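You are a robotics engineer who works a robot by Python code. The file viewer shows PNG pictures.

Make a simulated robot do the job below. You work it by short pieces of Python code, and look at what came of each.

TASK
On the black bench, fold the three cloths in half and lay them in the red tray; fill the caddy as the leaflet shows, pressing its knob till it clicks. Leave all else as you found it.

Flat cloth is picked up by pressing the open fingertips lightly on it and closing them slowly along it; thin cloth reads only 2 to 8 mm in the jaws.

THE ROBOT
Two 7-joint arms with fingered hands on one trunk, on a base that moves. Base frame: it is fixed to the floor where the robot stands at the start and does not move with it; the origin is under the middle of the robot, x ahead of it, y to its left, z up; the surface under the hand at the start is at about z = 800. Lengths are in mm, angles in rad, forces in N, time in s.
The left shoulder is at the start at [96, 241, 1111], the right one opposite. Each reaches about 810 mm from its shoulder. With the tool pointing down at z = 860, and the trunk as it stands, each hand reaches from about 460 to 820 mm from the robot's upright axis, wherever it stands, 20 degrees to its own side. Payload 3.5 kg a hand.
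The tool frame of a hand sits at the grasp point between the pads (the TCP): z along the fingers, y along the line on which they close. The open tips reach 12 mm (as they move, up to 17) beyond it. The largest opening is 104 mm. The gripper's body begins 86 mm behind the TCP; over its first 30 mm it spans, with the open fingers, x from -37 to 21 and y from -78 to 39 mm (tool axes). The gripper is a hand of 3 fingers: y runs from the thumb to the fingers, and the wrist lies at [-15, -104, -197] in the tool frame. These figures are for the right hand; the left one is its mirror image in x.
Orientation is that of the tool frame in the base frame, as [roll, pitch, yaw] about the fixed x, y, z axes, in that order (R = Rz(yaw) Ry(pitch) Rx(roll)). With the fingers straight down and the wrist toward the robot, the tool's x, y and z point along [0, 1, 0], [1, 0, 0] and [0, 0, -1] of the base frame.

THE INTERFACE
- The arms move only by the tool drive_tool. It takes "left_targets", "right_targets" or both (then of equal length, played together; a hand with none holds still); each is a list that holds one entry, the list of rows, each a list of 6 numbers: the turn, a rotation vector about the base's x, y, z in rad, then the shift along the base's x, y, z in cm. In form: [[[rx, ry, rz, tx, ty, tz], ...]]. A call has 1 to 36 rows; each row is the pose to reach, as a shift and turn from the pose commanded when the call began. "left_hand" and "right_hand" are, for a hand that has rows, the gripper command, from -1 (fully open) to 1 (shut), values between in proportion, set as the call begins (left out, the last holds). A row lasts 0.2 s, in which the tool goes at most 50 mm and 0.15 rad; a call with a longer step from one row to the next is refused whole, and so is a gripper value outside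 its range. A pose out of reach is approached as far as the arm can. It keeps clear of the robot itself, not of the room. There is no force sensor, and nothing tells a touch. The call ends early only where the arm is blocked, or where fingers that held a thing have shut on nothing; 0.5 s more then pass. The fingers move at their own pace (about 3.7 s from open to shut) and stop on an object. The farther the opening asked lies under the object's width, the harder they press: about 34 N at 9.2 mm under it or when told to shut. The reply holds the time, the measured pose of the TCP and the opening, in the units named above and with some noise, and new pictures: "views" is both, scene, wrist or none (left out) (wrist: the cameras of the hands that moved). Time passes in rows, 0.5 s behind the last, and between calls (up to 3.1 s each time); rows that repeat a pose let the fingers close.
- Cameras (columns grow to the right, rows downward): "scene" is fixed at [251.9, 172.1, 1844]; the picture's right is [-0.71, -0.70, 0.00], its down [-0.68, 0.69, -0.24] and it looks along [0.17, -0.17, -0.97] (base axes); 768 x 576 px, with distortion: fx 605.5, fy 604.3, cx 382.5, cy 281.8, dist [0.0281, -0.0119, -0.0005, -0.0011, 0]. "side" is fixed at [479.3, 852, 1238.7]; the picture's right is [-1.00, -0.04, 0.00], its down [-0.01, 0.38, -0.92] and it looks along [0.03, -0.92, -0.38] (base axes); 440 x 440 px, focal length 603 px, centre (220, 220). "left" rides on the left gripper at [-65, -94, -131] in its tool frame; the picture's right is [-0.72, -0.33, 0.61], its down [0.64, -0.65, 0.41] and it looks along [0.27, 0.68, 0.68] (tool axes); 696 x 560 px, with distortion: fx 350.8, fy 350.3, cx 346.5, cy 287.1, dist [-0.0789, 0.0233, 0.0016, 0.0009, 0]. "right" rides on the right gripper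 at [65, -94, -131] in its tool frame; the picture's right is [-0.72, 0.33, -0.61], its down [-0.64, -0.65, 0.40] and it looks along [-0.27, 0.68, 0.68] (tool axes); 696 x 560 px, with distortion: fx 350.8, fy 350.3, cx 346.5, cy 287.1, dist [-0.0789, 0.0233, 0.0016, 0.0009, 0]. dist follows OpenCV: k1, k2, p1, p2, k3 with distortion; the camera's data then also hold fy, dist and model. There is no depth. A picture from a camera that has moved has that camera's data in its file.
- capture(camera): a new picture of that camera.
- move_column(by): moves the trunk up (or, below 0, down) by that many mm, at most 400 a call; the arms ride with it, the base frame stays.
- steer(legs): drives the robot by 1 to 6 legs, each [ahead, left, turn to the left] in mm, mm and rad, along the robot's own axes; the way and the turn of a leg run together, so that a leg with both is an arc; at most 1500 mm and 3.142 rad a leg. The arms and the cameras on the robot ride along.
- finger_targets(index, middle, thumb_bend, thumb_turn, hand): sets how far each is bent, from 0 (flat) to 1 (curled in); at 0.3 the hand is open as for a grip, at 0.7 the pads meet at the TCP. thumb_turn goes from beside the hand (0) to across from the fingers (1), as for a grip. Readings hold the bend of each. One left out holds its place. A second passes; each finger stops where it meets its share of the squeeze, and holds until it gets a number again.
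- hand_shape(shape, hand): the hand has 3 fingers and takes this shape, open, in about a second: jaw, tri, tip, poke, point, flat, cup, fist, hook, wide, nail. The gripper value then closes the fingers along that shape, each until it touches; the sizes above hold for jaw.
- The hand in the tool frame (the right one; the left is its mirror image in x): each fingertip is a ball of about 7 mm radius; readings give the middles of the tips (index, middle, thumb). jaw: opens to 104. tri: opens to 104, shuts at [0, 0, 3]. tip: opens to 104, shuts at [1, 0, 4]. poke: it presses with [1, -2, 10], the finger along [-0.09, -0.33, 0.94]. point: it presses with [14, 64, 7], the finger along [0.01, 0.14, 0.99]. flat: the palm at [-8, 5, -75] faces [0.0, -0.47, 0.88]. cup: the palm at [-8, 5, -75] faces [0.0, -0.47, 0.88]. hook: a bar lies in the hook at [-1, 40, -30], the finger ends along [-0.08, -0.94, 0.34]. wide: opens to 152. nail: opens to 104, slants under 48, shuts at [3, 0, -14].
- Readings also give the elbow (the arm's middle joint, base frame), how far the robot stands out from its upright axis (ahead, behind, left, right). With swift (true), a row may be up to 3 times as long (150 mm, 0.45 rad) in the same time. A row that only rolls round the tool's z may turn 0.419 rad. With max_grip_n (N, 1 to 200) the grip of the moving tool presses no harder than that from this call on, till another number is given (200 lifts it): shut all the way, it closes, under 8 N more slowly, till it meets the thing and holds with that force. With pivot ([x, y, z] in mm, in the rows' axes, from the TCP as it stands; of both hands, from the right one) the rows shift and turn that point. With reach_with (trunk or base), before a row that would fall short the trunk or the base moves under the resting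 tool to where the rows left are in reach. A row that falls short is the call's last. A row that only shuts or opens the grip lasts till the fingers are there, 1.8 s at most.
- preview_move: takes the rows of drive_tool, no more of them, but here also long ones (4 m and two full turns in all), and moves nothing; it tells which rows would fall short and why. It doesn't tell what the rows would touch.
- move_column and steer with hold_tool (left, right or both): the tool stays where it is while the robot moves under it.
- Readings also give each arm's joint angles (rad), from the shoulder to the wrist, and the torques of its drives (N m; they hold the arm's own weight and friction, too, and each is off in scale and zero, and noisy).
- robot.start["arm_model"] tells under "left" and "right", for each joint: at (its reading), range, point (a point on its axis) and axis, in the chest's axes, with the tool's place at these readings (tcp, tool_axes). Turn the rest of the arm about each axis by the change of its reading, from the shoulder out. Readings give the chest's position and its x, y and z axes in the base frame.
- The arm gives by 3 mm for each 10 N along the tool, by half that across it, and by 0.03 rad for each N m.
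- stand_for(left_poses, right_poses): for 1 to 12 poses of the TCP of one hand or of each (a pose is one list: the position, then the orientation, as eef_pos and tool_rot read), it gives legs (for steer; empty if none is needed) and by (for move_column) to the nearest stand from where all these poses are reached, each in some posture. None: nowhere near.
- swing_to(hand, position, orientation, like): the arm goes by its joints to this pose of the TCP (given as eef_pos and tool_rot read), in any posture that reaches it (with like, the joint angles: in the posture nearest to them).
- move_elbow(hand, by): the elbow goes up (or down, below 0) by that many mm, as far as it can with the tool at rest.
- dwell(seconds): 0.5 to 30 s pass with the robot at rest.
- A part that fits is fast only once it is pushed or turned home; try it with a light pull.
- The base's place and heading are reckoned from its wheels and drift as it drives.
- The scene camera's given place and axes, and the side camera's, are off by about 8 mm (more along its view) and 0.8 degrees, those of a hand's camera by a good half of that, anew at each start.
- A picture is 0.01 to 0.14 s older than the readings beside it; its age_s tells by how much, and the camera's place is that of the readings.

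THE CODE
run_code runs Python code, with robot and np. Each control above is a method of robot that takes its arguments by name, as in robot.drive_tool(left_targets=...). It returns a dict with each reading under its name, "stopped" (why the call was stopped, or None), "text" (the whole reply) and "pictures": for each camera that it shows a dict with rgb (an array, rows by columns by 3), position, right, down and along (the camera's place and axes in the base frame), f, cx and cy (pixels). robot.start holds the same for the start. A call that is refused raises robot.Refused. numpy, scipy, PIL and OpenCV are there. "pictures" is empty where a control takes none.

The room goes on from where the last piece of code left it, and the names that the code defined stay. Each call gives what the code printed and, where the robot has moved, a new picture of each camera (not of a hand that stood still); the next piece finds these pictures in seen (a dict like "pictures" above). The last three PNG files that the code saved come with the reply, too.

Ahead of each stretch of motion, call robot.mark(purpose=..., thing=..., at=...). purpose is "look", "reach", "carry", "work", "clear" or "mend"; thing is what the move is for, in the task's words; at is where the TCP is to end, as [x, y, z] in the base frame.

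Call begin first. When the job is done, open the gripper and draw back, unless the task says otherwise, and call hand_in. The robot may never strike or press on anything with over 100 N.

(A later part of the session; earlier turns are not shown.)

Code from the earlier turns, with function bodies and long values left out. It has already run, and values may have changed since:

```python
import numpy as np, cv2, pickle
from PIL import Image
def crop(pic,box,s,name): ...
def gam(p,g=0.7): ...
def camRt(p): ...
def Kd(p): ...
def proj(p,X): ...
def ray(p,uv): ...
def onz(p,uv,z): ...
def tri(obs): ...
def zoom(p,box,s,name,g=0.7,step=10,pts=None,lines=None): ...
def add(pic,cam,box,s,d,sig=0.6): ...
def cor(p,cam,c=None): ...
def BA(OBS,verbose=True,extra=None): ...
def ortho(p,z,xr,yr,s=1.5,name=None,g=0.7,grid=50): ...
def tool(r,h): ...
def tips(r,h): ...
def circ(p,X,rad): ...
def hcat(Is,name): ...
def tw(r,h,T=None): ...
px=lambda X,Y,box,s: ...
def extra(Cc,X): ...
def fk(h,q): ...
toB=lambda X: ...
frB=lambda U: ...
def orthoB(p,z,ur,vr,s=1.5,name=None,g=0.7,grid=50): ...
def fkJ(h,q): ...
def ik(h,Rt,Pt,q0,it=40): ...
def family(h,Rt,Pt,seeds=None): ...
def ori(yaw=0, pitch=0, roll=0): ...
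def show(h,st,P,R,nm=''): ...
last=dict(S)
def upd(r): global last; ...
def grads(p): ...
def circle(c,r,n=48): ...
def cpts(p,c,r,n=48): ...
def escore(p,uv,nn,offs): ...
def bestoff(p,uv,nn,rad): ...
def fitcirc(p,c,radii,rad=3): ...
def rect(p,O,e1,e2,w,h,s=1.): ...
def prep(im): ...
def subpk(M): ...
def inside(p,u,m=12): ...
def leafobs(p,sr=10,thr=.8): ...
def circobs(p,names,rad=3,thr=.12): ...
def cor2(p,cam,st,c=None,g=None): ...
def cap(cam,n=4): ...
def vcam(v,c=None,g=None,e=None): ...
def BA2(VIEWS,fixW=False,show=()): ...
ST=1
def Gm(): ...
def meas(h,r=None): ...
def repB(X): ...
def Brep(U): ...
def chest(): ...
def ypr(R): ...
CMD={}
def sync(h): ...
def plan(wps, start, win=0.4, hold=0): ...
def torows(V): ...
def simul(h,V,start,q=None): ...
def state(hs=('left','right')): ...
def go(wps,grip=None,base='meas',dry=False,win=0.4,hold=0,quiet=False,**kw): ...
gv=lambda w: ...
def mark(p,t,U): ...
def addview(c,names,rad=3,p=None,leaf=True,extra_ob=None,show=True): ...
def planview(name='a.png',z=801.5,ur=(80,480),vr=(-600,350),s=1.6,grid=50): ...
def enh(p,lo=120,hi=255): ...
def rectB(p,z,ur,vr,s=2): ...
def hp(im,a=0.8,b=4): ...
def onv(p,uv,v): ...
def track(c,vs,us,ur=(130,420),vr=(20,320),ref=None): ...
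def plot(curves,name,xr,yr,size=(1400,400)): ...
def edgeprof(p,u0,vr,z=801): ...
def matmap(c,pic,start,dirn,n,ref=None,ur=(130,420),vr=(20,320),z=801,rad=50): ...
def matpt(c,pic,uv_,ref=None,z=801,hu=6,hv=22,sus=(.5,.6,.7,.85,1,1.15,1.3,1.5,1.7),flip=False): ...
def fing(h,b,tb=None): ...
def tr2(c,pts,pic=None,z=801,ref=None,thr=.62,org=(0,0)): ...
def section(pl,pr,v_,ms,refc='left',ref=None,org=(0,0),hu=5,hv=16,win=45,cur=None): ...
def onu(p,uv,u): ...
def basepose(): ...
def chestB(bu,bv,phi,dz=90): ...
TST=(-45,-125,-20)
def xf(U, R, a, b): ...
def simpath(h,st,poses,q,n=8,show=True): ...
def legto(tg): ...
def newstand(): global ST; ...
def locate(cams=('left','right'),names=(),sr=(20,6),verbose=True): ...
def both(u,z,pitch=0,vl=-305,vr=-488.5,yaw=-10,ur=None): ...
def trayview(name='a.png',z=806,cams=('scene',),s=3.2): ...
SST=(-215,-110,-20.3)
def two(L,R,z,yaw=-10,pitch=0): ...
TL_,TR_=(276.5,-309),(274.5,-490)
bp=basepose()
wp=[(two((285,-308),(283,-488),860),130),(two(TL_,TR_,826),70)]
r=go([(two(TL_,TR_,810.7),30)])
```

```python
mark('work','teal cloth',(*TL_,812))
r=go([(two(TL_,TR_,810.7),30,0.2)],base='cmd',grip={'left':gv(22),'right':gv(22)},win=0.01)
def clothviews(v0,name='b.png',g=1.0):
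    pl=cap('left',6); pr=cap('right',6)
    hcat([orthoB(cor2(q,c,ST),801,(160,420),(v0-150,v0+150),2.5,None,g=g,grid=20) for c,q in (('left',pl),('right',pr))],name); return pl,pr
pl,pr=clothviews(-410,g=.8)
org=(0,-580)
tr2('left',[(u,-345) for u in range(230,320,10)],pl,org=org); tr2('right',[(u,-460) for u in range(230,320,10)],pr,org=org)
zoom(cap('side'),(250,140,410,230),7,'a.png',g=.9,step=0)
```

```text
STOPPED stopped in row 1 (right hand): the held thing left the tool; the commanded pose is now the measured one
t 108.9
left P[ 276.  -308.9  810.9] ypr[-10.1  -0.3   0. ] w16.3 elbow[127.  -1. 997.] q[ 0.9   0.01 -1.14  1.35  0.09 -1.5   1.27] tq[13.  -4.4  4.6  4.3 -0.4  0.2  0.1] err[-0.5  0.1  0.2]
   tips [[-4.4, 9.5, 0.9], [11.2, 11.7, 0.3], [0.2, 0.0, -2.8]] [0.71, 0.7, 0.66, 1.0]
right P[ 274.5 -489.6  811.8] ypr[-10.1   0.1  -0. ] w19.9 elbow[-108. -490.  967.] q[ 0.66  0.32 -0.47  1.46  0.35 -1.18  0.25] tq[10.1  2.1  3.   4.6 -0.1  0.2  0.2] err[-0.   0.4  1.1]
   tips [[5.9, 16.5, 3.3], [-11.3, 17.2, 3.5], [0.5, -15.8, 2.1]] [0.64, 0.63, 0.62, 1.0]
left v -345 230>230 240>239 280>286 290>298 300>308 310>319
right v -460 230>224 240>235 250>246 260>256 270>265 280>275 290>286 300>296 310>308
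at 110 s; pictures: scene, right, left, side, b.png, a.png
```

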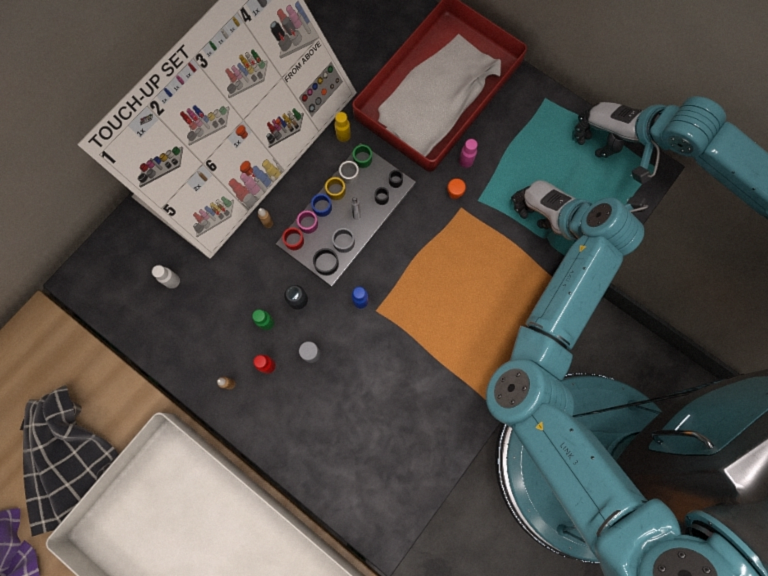

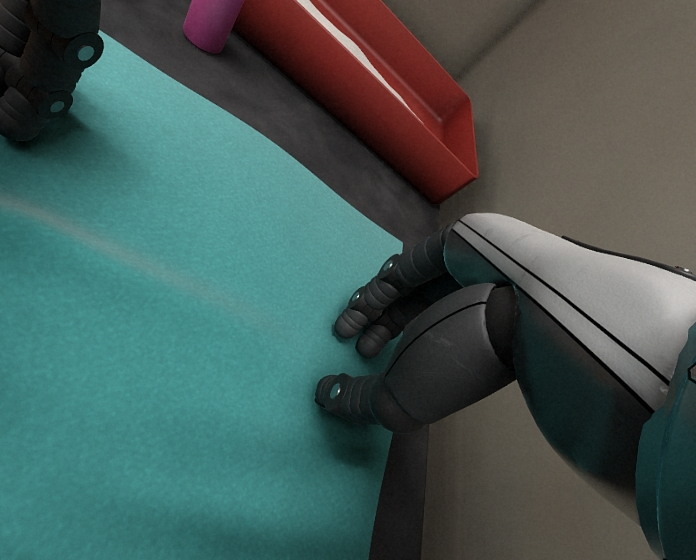

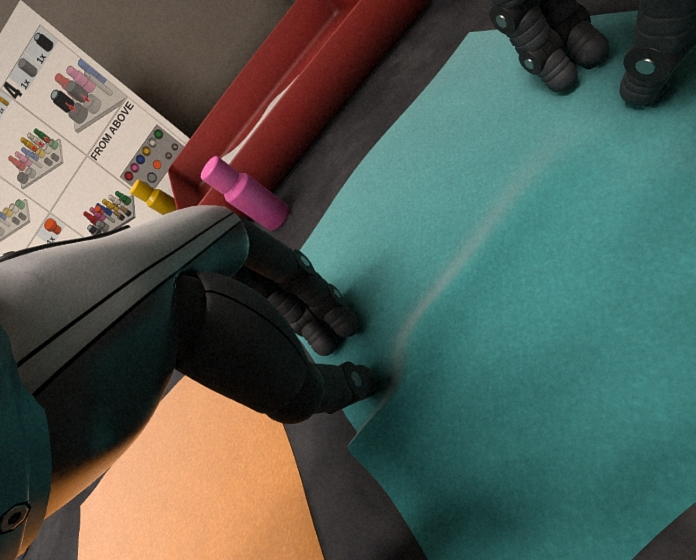

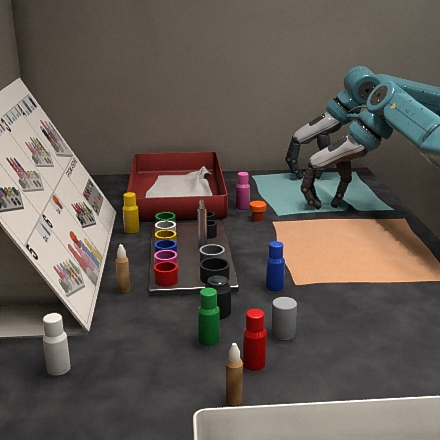

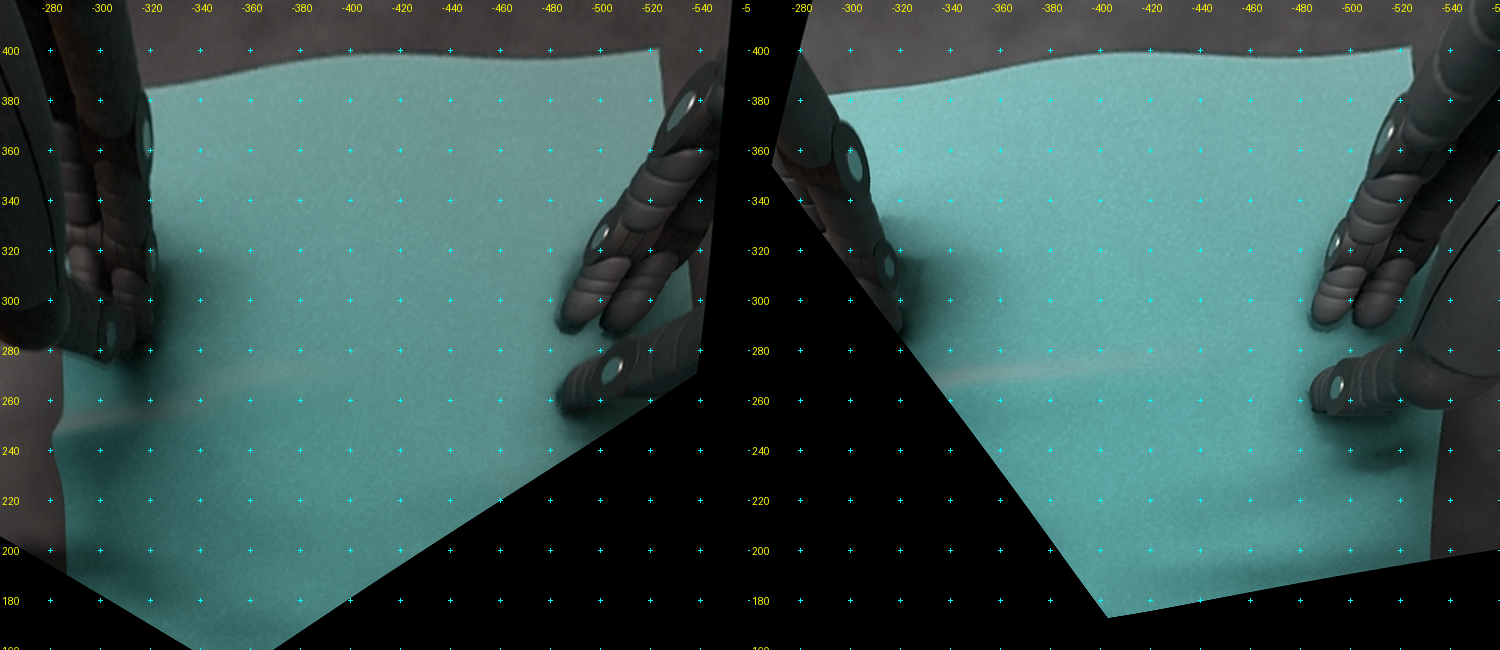

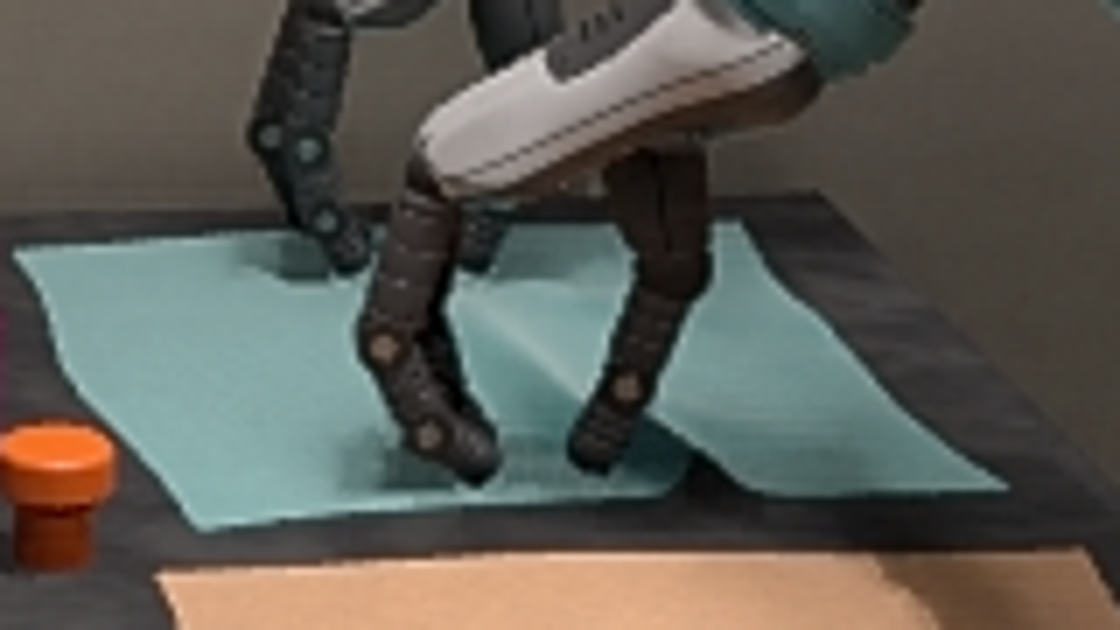

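```python
mark('mend','teal cloth',(284,-312,818))
r=go([(two(TL_,TR_,830),60)],grip={'left':gv(28),'right':gv(28)},quiet=True,win=.3)
r=upd(robot.move_elbow(hand='right',by=-20)); print(r['stopped'],repB(last['right_elbow']))
r=go([(two((262,-312),(266,-490),830,pitch=15),60),(two((262,-312),(266,-490),816.3,pitch=15),30)])
pl,pr=clothviews(-410,g=.8)
zoom(cap('side'),(250,140,410,230),6,'a.png',g=.9,step=0)
```

```text
None [ -98.92 -452.66  954.  ]
t 113.2
left P[ 261.5 -312.4  818.2] ypr[-10.2  15.3  -0.1] w31.3 elbow[112.   9. 980.] q[ 0.84  0.03 -1.29  1.47 -0.22 -1.53  1.43] tq[10.  -3.3  4.5  3.2 -0.5  0.2  0.1] err[-0.5 -0.4  1.9]
   tips [[-6.0, 21.1, 4.0], [10.9, 21.2, 4.2], [-0.3, -22.1, 3.1]] [0.59, 0.59, 0.58, 1.0]
right P[ 265.6 -489.6  818.3] ypr[-10.   15.    0.4] w28.9 elbow[-159. -452.  929.] q[ 0.41  0.24 -0.27  1.66  0.2  -0.96  0.14] tq[8.1 1.2 2.  4.1 0.1 0.2 0.1] err[-0.4  0.4  2. ]
   tips [[6.6, 21.9, 3.8], [-11.1, 21.1, 4.1], [-0.1, -22.1, 2.9]] [0.59, 0.59, 0.58, 1.0]
at 113 s; pictures: scene, right, left, side, b.png, a.png
```

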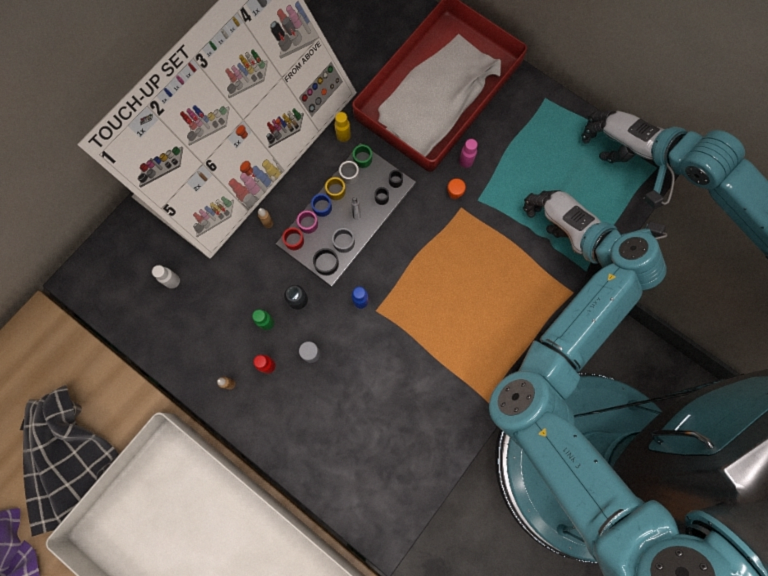

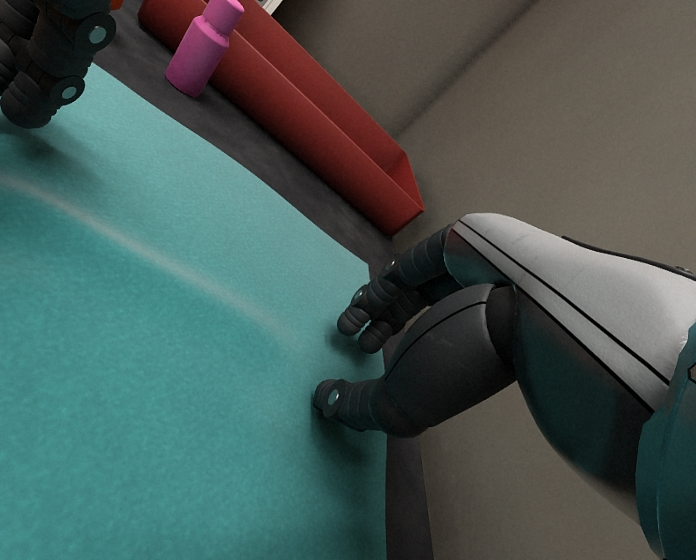

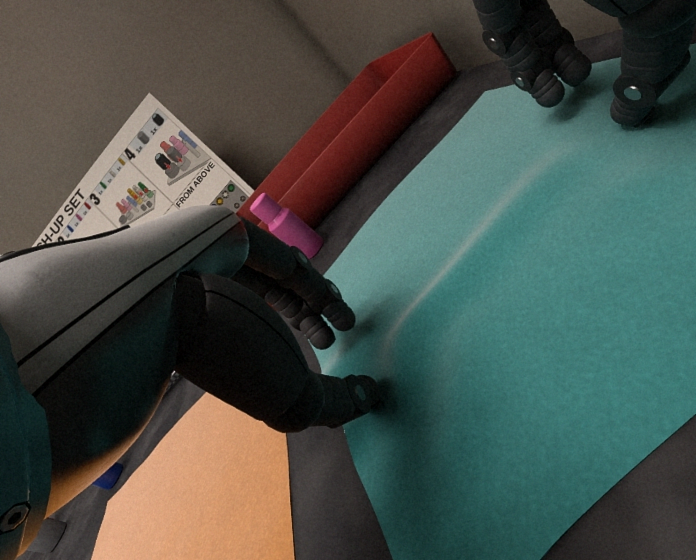

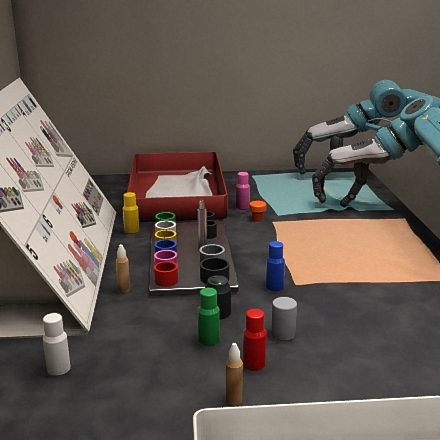

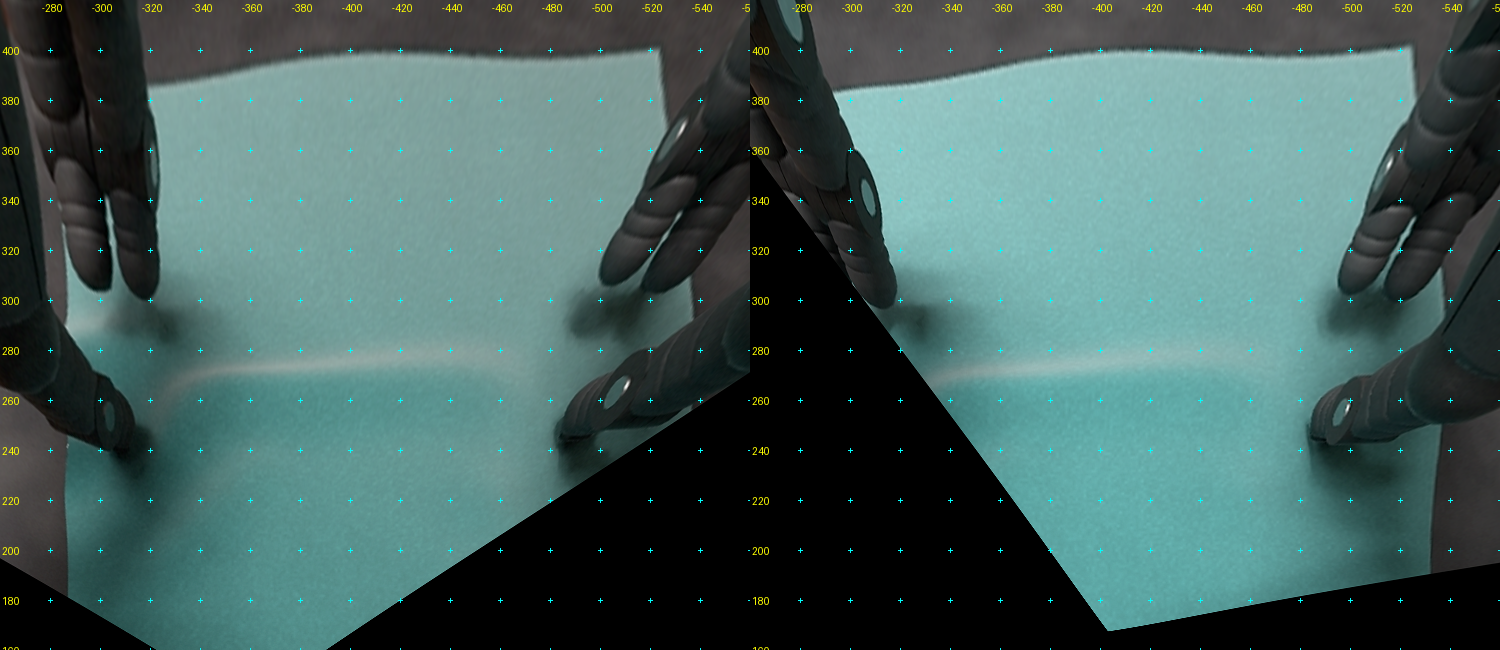

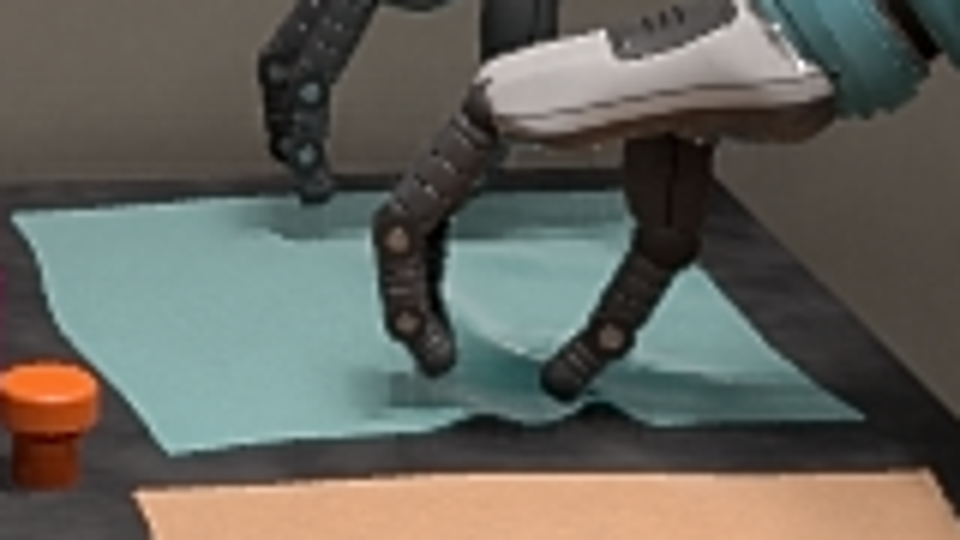

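```python
import inspect
state()
```

```text
left P[ 261.5 -312.4  818.2] ypr[-10.2  15.3  -0.1] w31.3 elbow[112.   9. 980.] q[ 0.84  0.03 -1.29  1.47 -0.22 -1.53  1.43] tq[10.  -3.3  4.5  3.2 -0.5  0.2  0.1] err[-0.5 -0.4  1.9]
   tips [[-6.0, 21.1, 4.0], [10.9, 21.2, 4.2], [-0.3, -22.1, 3.1]] [0.59, 0.59, 0.58, 1.0]
right P[ 265.6 -489.6  818.3] ypr[-10.   15.    0.4] w28.9 elbow[-159. -452.  929.] q[ 0.41  0.24 -0.27  1.66  0.2  -0.96  0.14] tq[8.1 1.2 2.  4.1 0.1 0.2 0.1] err[-0.4  0.4  2. ]
   tips [[6.6, 21.9, 3.8], [-11.1, 21.1, 4.1], [-0.1, -22.1, 2.9]] [0.59, 0.59, 0.58, 1.0]
at 113 s; pictures: none, as the robot has not moved
```

```python
pl,pr=clothviews(-410,'b.png',g=.8)
planview('a.png',ur=(100,700),vr=(-600,50),s=1.5)
hcat([Image.fromarray(gam(pl,.8)),Image.fromarray(gam(pr,.8))],'c.png')
```

```text
at 113 s; pictures: b.png, a.png, c.png
```

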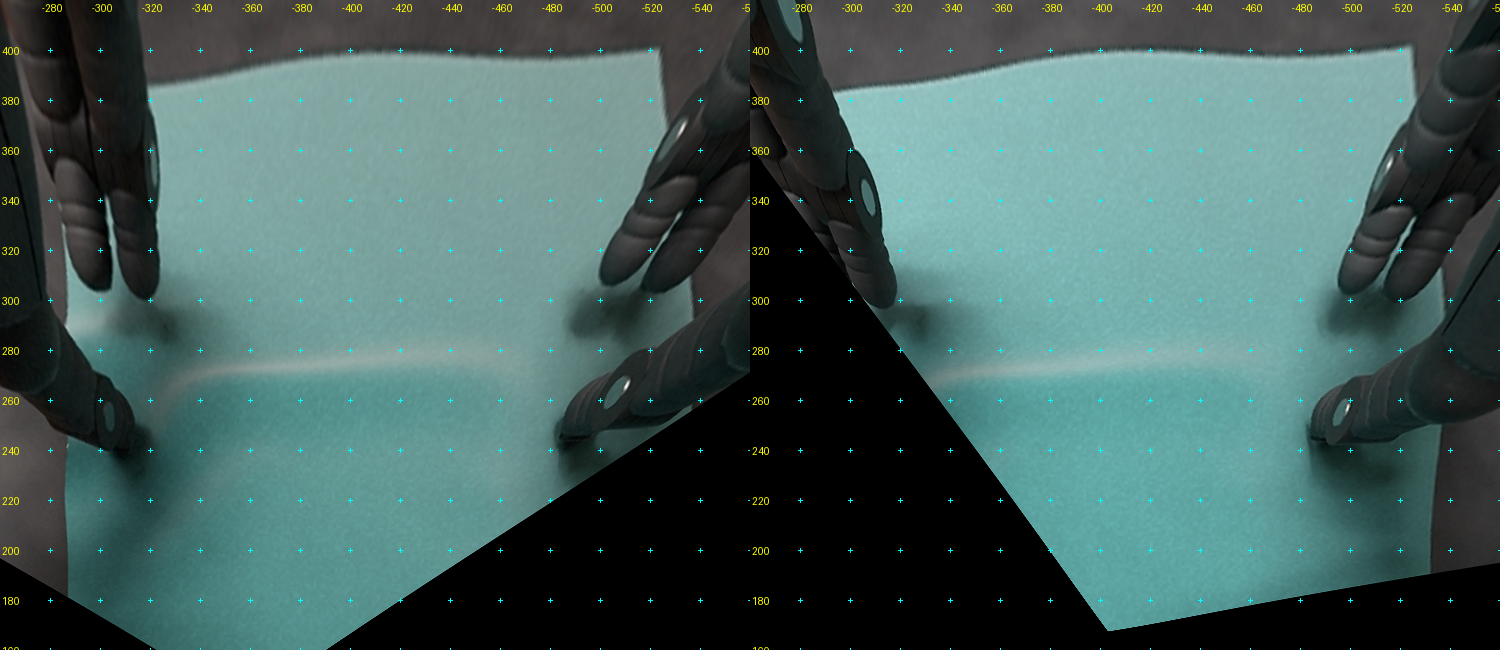

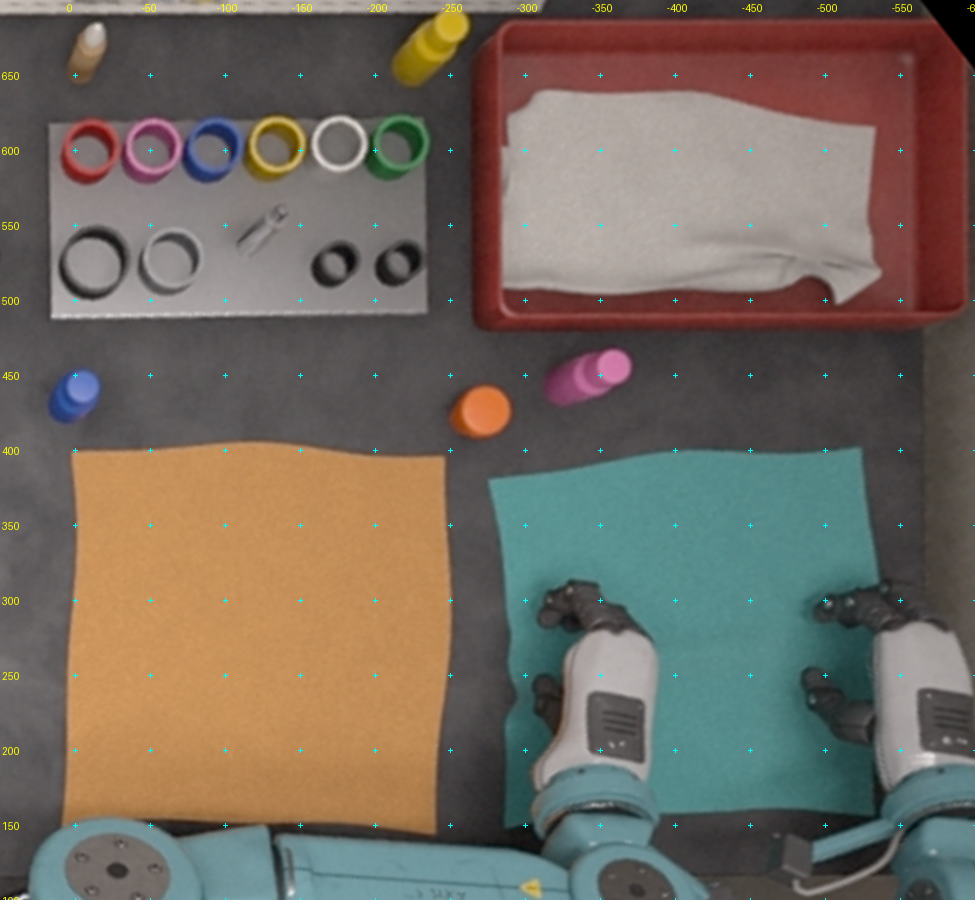

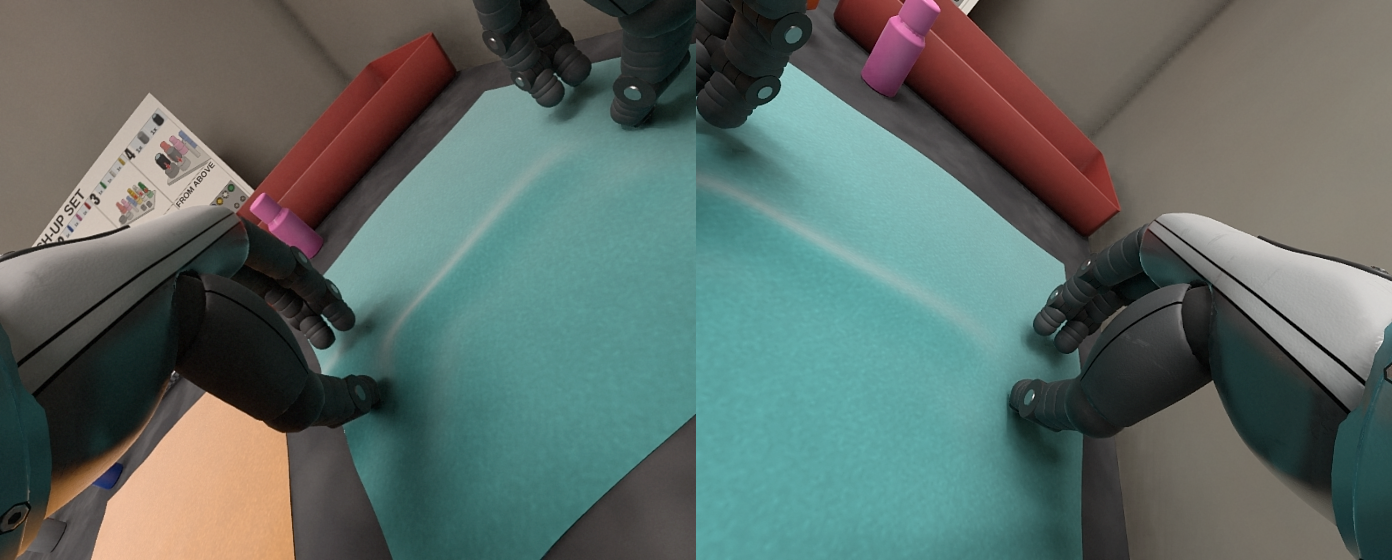

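```python
print(CMD['left'][0],CMD['right'][0])
mark('work','teal cloth',(278,-312,816.3))
L=(278,CMD['left'][0][1]); Rr=(290,CMD['right'][0][1])
r=go([(two(L,Rr,816.3,-10,15),15)],base='cmd')
pl,pr=clothviews(-410,'b.png',g=.8)
planview('a.png',ur=(100,700),vr=(-600,50),s=1.5)
hcat([Image.fromarray(gam(pl,.8)),Image.fromarray(gam(pr,.8))],'c.png')
```

```text
[ 262.  -312.   816.3] [ 266.  -490.   816.3]
t 115.7
left P[ 277.1 -312.5  818.3] ypr[-10.1  15.2  -0.1] w27.6 elbow[116.   8. 984.] q[ 0.85  0.03 -1.27  1.43 -0.2  -1.49  1.42] tq[11.2 -3.3  4.8  2.9 -0.5 -0.   0. ] err[-0.9 -0.5  2. ]
   tips [[-6.0, 21.1, 4.0], [10.9, 21.2, 4.2], [-0.1, -20.9, 2.8]] [0.59, 0.59, 0.61, 1.0]
right P[ 289.6 -489.4  818.2] ypr[-10.   14.9   0.4] w26.6 elbow[-136. -450.  936.] q[ 0.48  0.21 -0.29  1.55  0.19 -0.94  0.13] tq[9.2 0.6 1.9 4.9 0.1 0.2 0.1] err[-0.4  0.6  1.9]
   tips [[6.6, 21.9, 3.8], [-11.1, 21.1, 4.1], [0.6, -19.5, 2.4]] [0.59, 0.59, 0.6, 1.0]
at 116 s; pictures: scene, right, left, side, b.png, a.png, c.png
```

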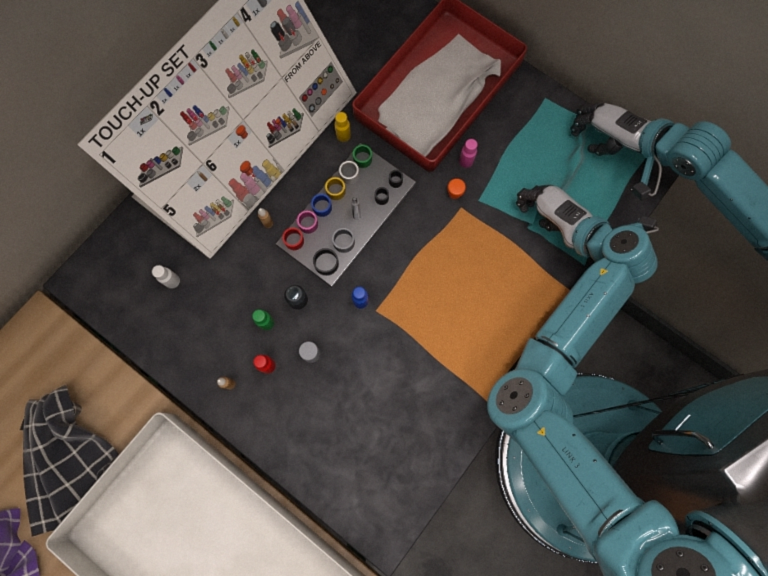

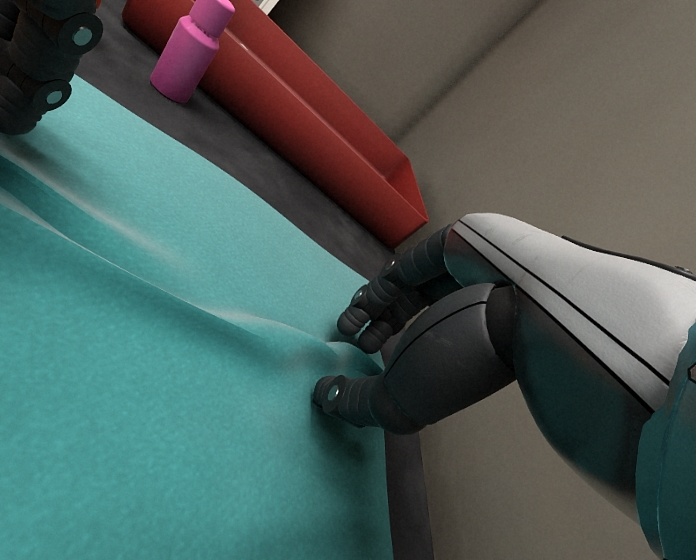

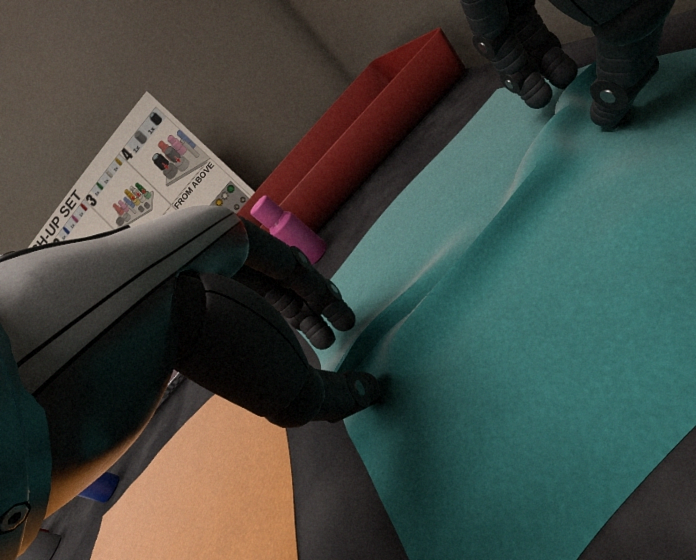

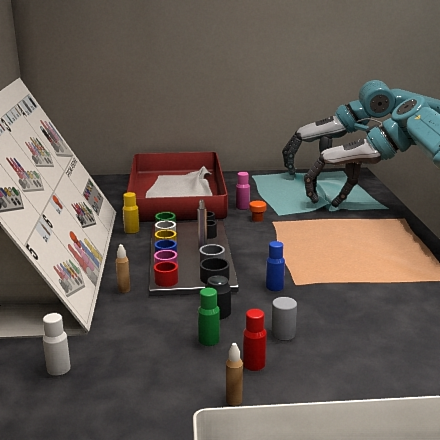

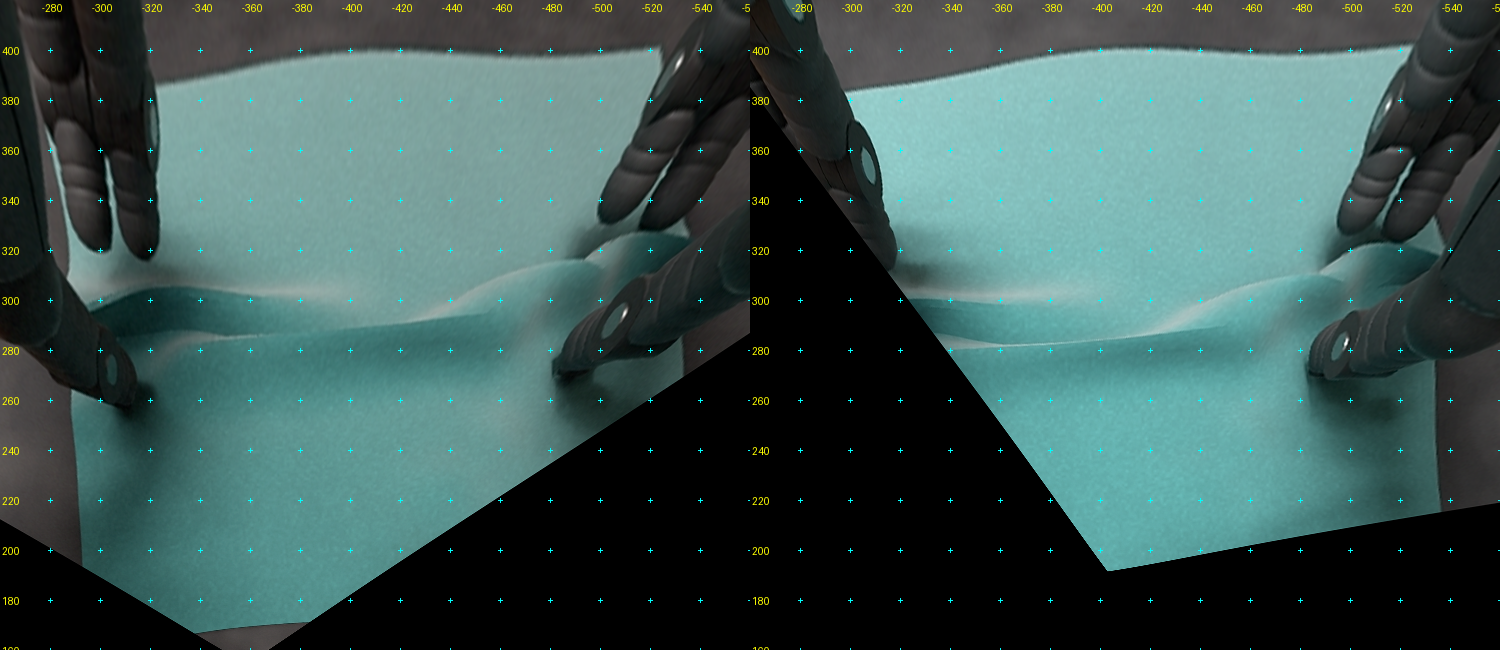

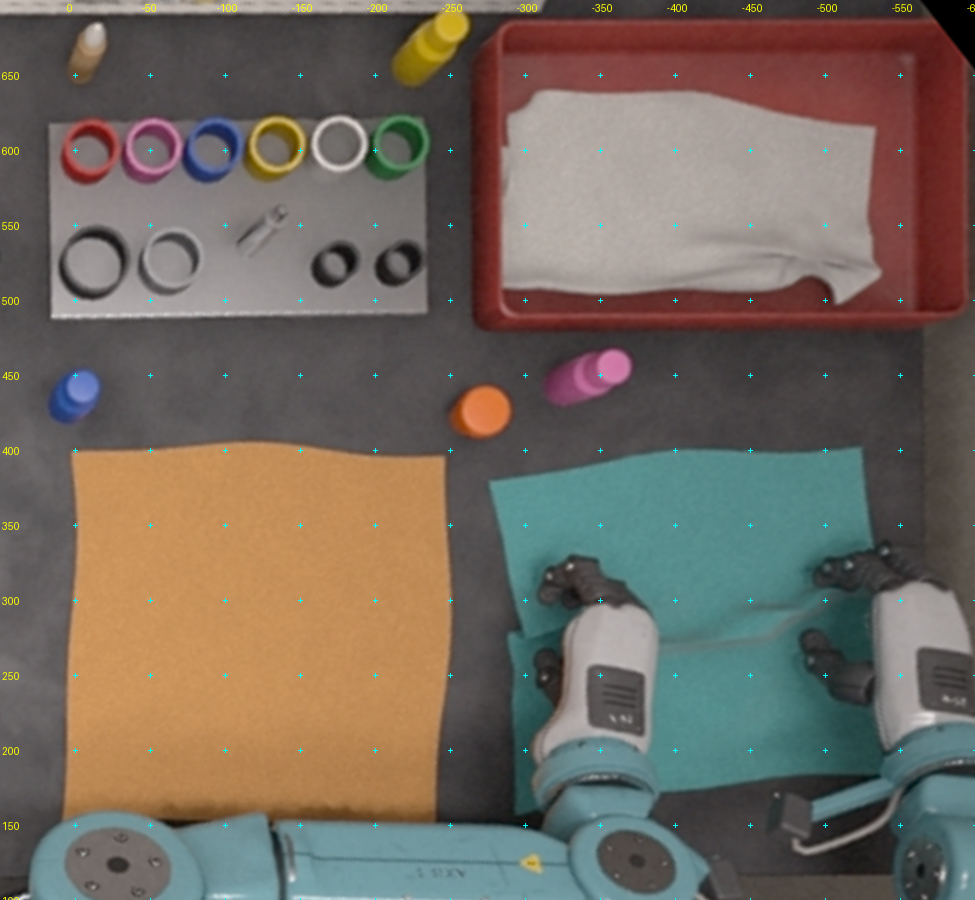

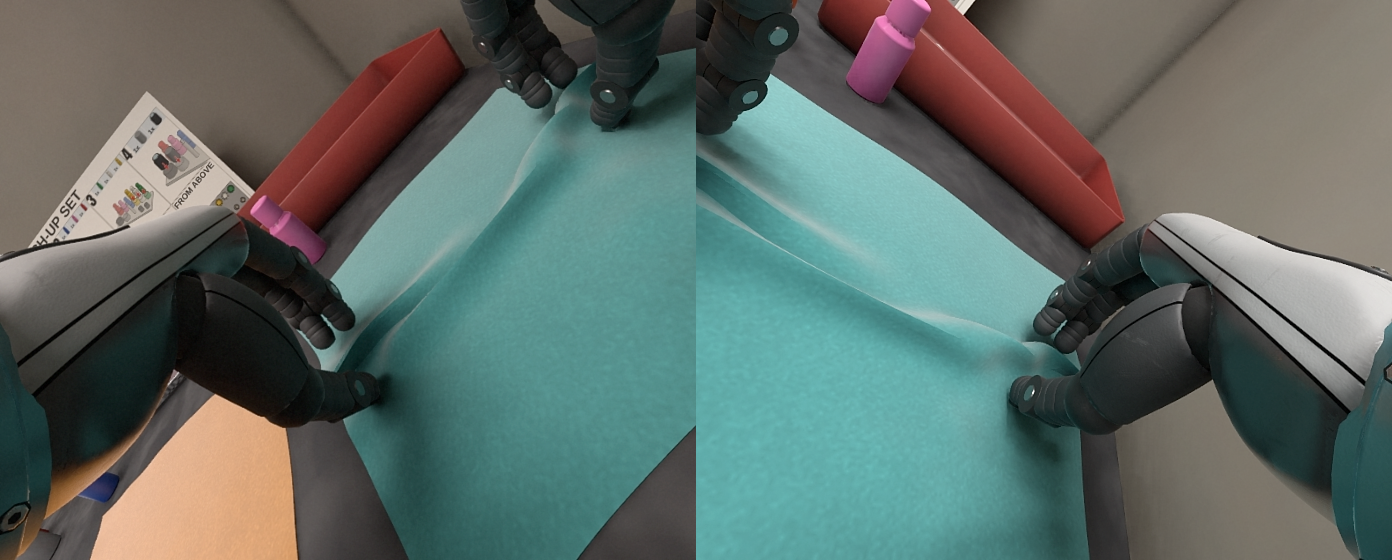

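```python
mark('reach','teal cloth',(279,-312.5,811.3))
r=go([(two((279.3,-312.3),(291.6,-490.2),811.4,-10,0),15,0.8)],base='cmd')
pl,pr=clothviews(-410,'b.png',g=.8)
hcat([Image.fromarray(gam(pl,.8)),Image.fromarray(gam(pr,.8))],'c.png')
```

```text
t 117.4
left P[ 278.8 -312.1  811.9] ypr[-9.9  0.4 -0. ] w26.6 elbow[128.  -4. 999.] q[ 0.91 -0.   -1.15  1.33  0.08 -1.49  1.28] tq[12.9 -3.9  5.   4.1 -0.5  0.3  0.1] err[-0.5  0.2  0.5]
   tips [[-6.0, 17.3, 3.1], [11.8, 19.7, 2.6], [-0.7, -15.9, 1.9]] [0.63, 0.61, 0.61, 1.0]
right P[ 291.5 -489.8  812.8] ypr[-10.   0.  -0.] w27.4 elbow[ -89. -466.  965.] q[ 0.68  0.22 -0.37  1.37  0.29 -1.19  0.14] tq[ 9.7  1.   2.1  3.8  0.1 -0.4  0.1] err[-0.1  0.4  1.4]
   tips [[6.6, 21.9, 3.8], [-11.1, 21.1, 4.1], [0.1, -23.9, 2.7]] [0.59, 0.59, 0.6, 1.0]
at 118 s; pictures: scene, right, left, side, b.png, c.png
```

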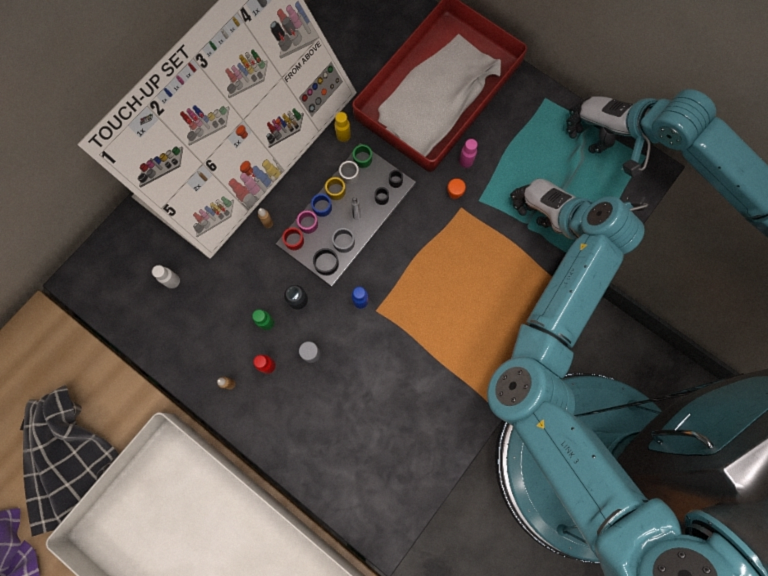

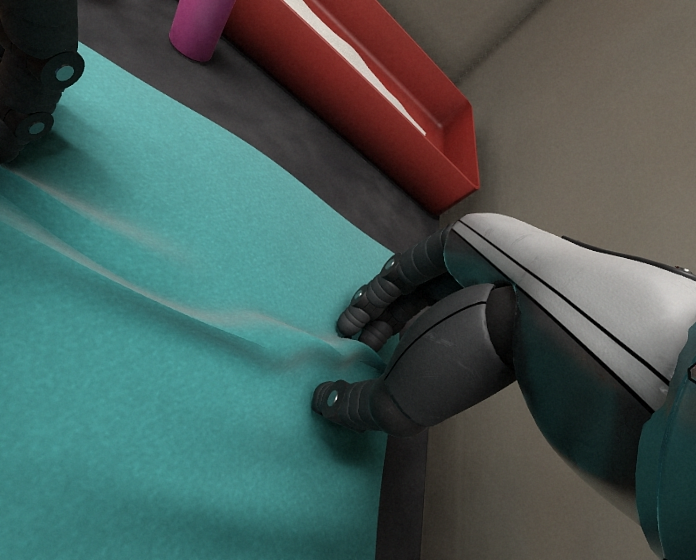

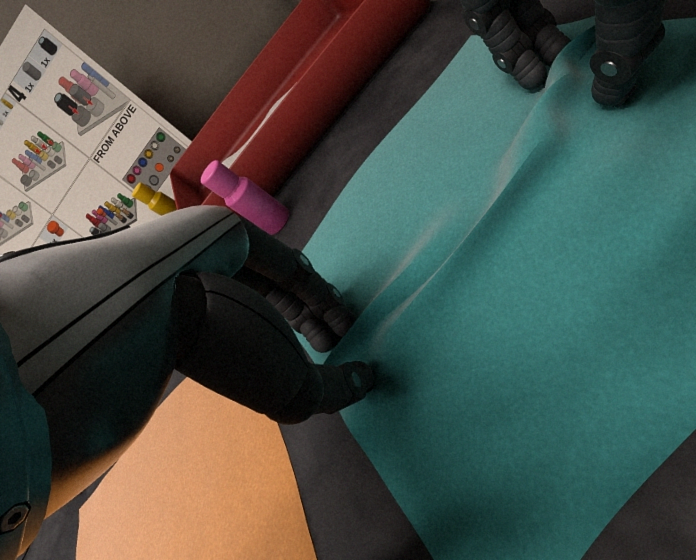

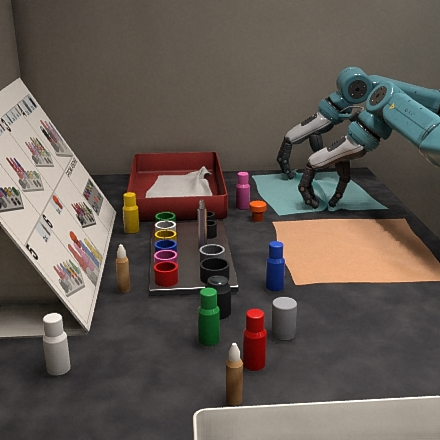

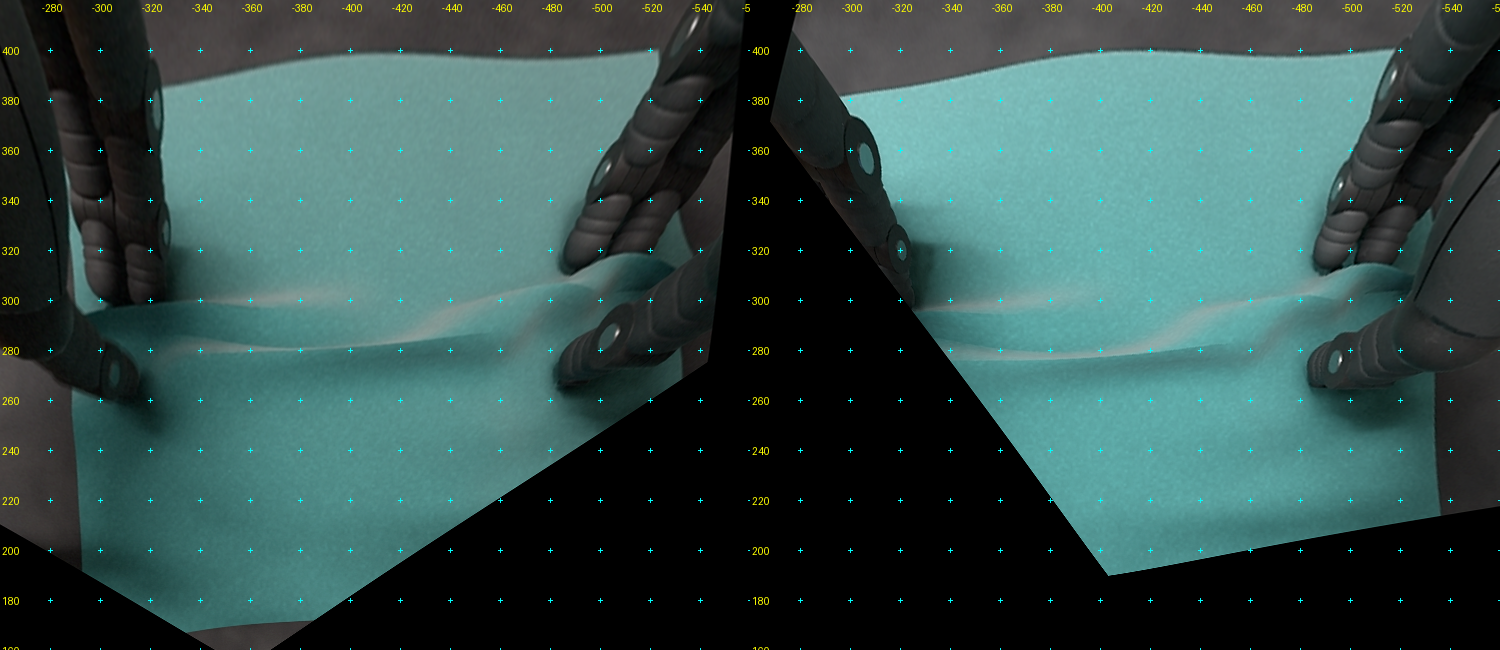

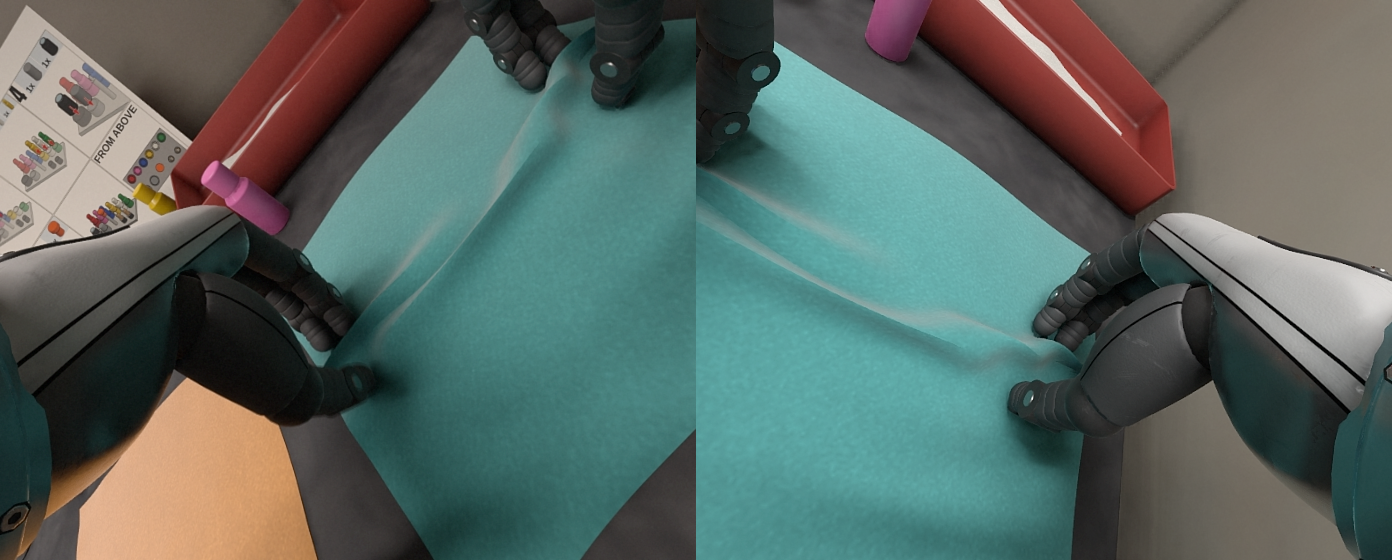

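```python
mark('reach','teal cloth',(279,-312.5,811.3))
fing('left',.72); fing('right',.72); state()
pl,pr=clothviews(-410,'b.png',g=.8)
hcat([Image.fromarray(gam(pl,.7)),Image.fromarray(gam(pr,.7))],'c.png')
planview('a.png',ur=(100,500),vr=(-600,-200),s=2)
```

```text
left P[ 278.9 -313.4  811.9] ypr[-9.9  0.5 -0. ] w0.0 elbow[127.  -5. 999.] q[ 0.91 -0.   -1.15  1.32  0.08 -1.49  1.28] tq[12.2 -4.2  4.1  3.9 -0.2  0.3  0.1] err[-0.4 -1.1  0.5]
   tips [[-7.6, 7.3, 3.8], [10.9, 5.3, 1.0], [-1.7, -6.2, 2.2]] [0.7, 0.71, 0.71, 1.0]
right P[ 291.9 -489.5  812.9] ypr[-10.    0.2  -0. ] w0.4 elbow[ -89. -466.  965.] q[ 0.68  0.22 -0.37  1.38  0.29 -1.18  0.14] tq[ 9.4  1.3  2.   4.  -0.  -0.3  0.1] err[0.3 0.7 1.5]
   tips [[6.3, 5.6, 3.3], [-11.0, 4.1, 0.9], [2.5, -8.7, 2.9]] [0.71, 0.72, 0.69, 1.0]
at 121 s; pictures: scene, right, left, side, b.png, c.png, a.png
```

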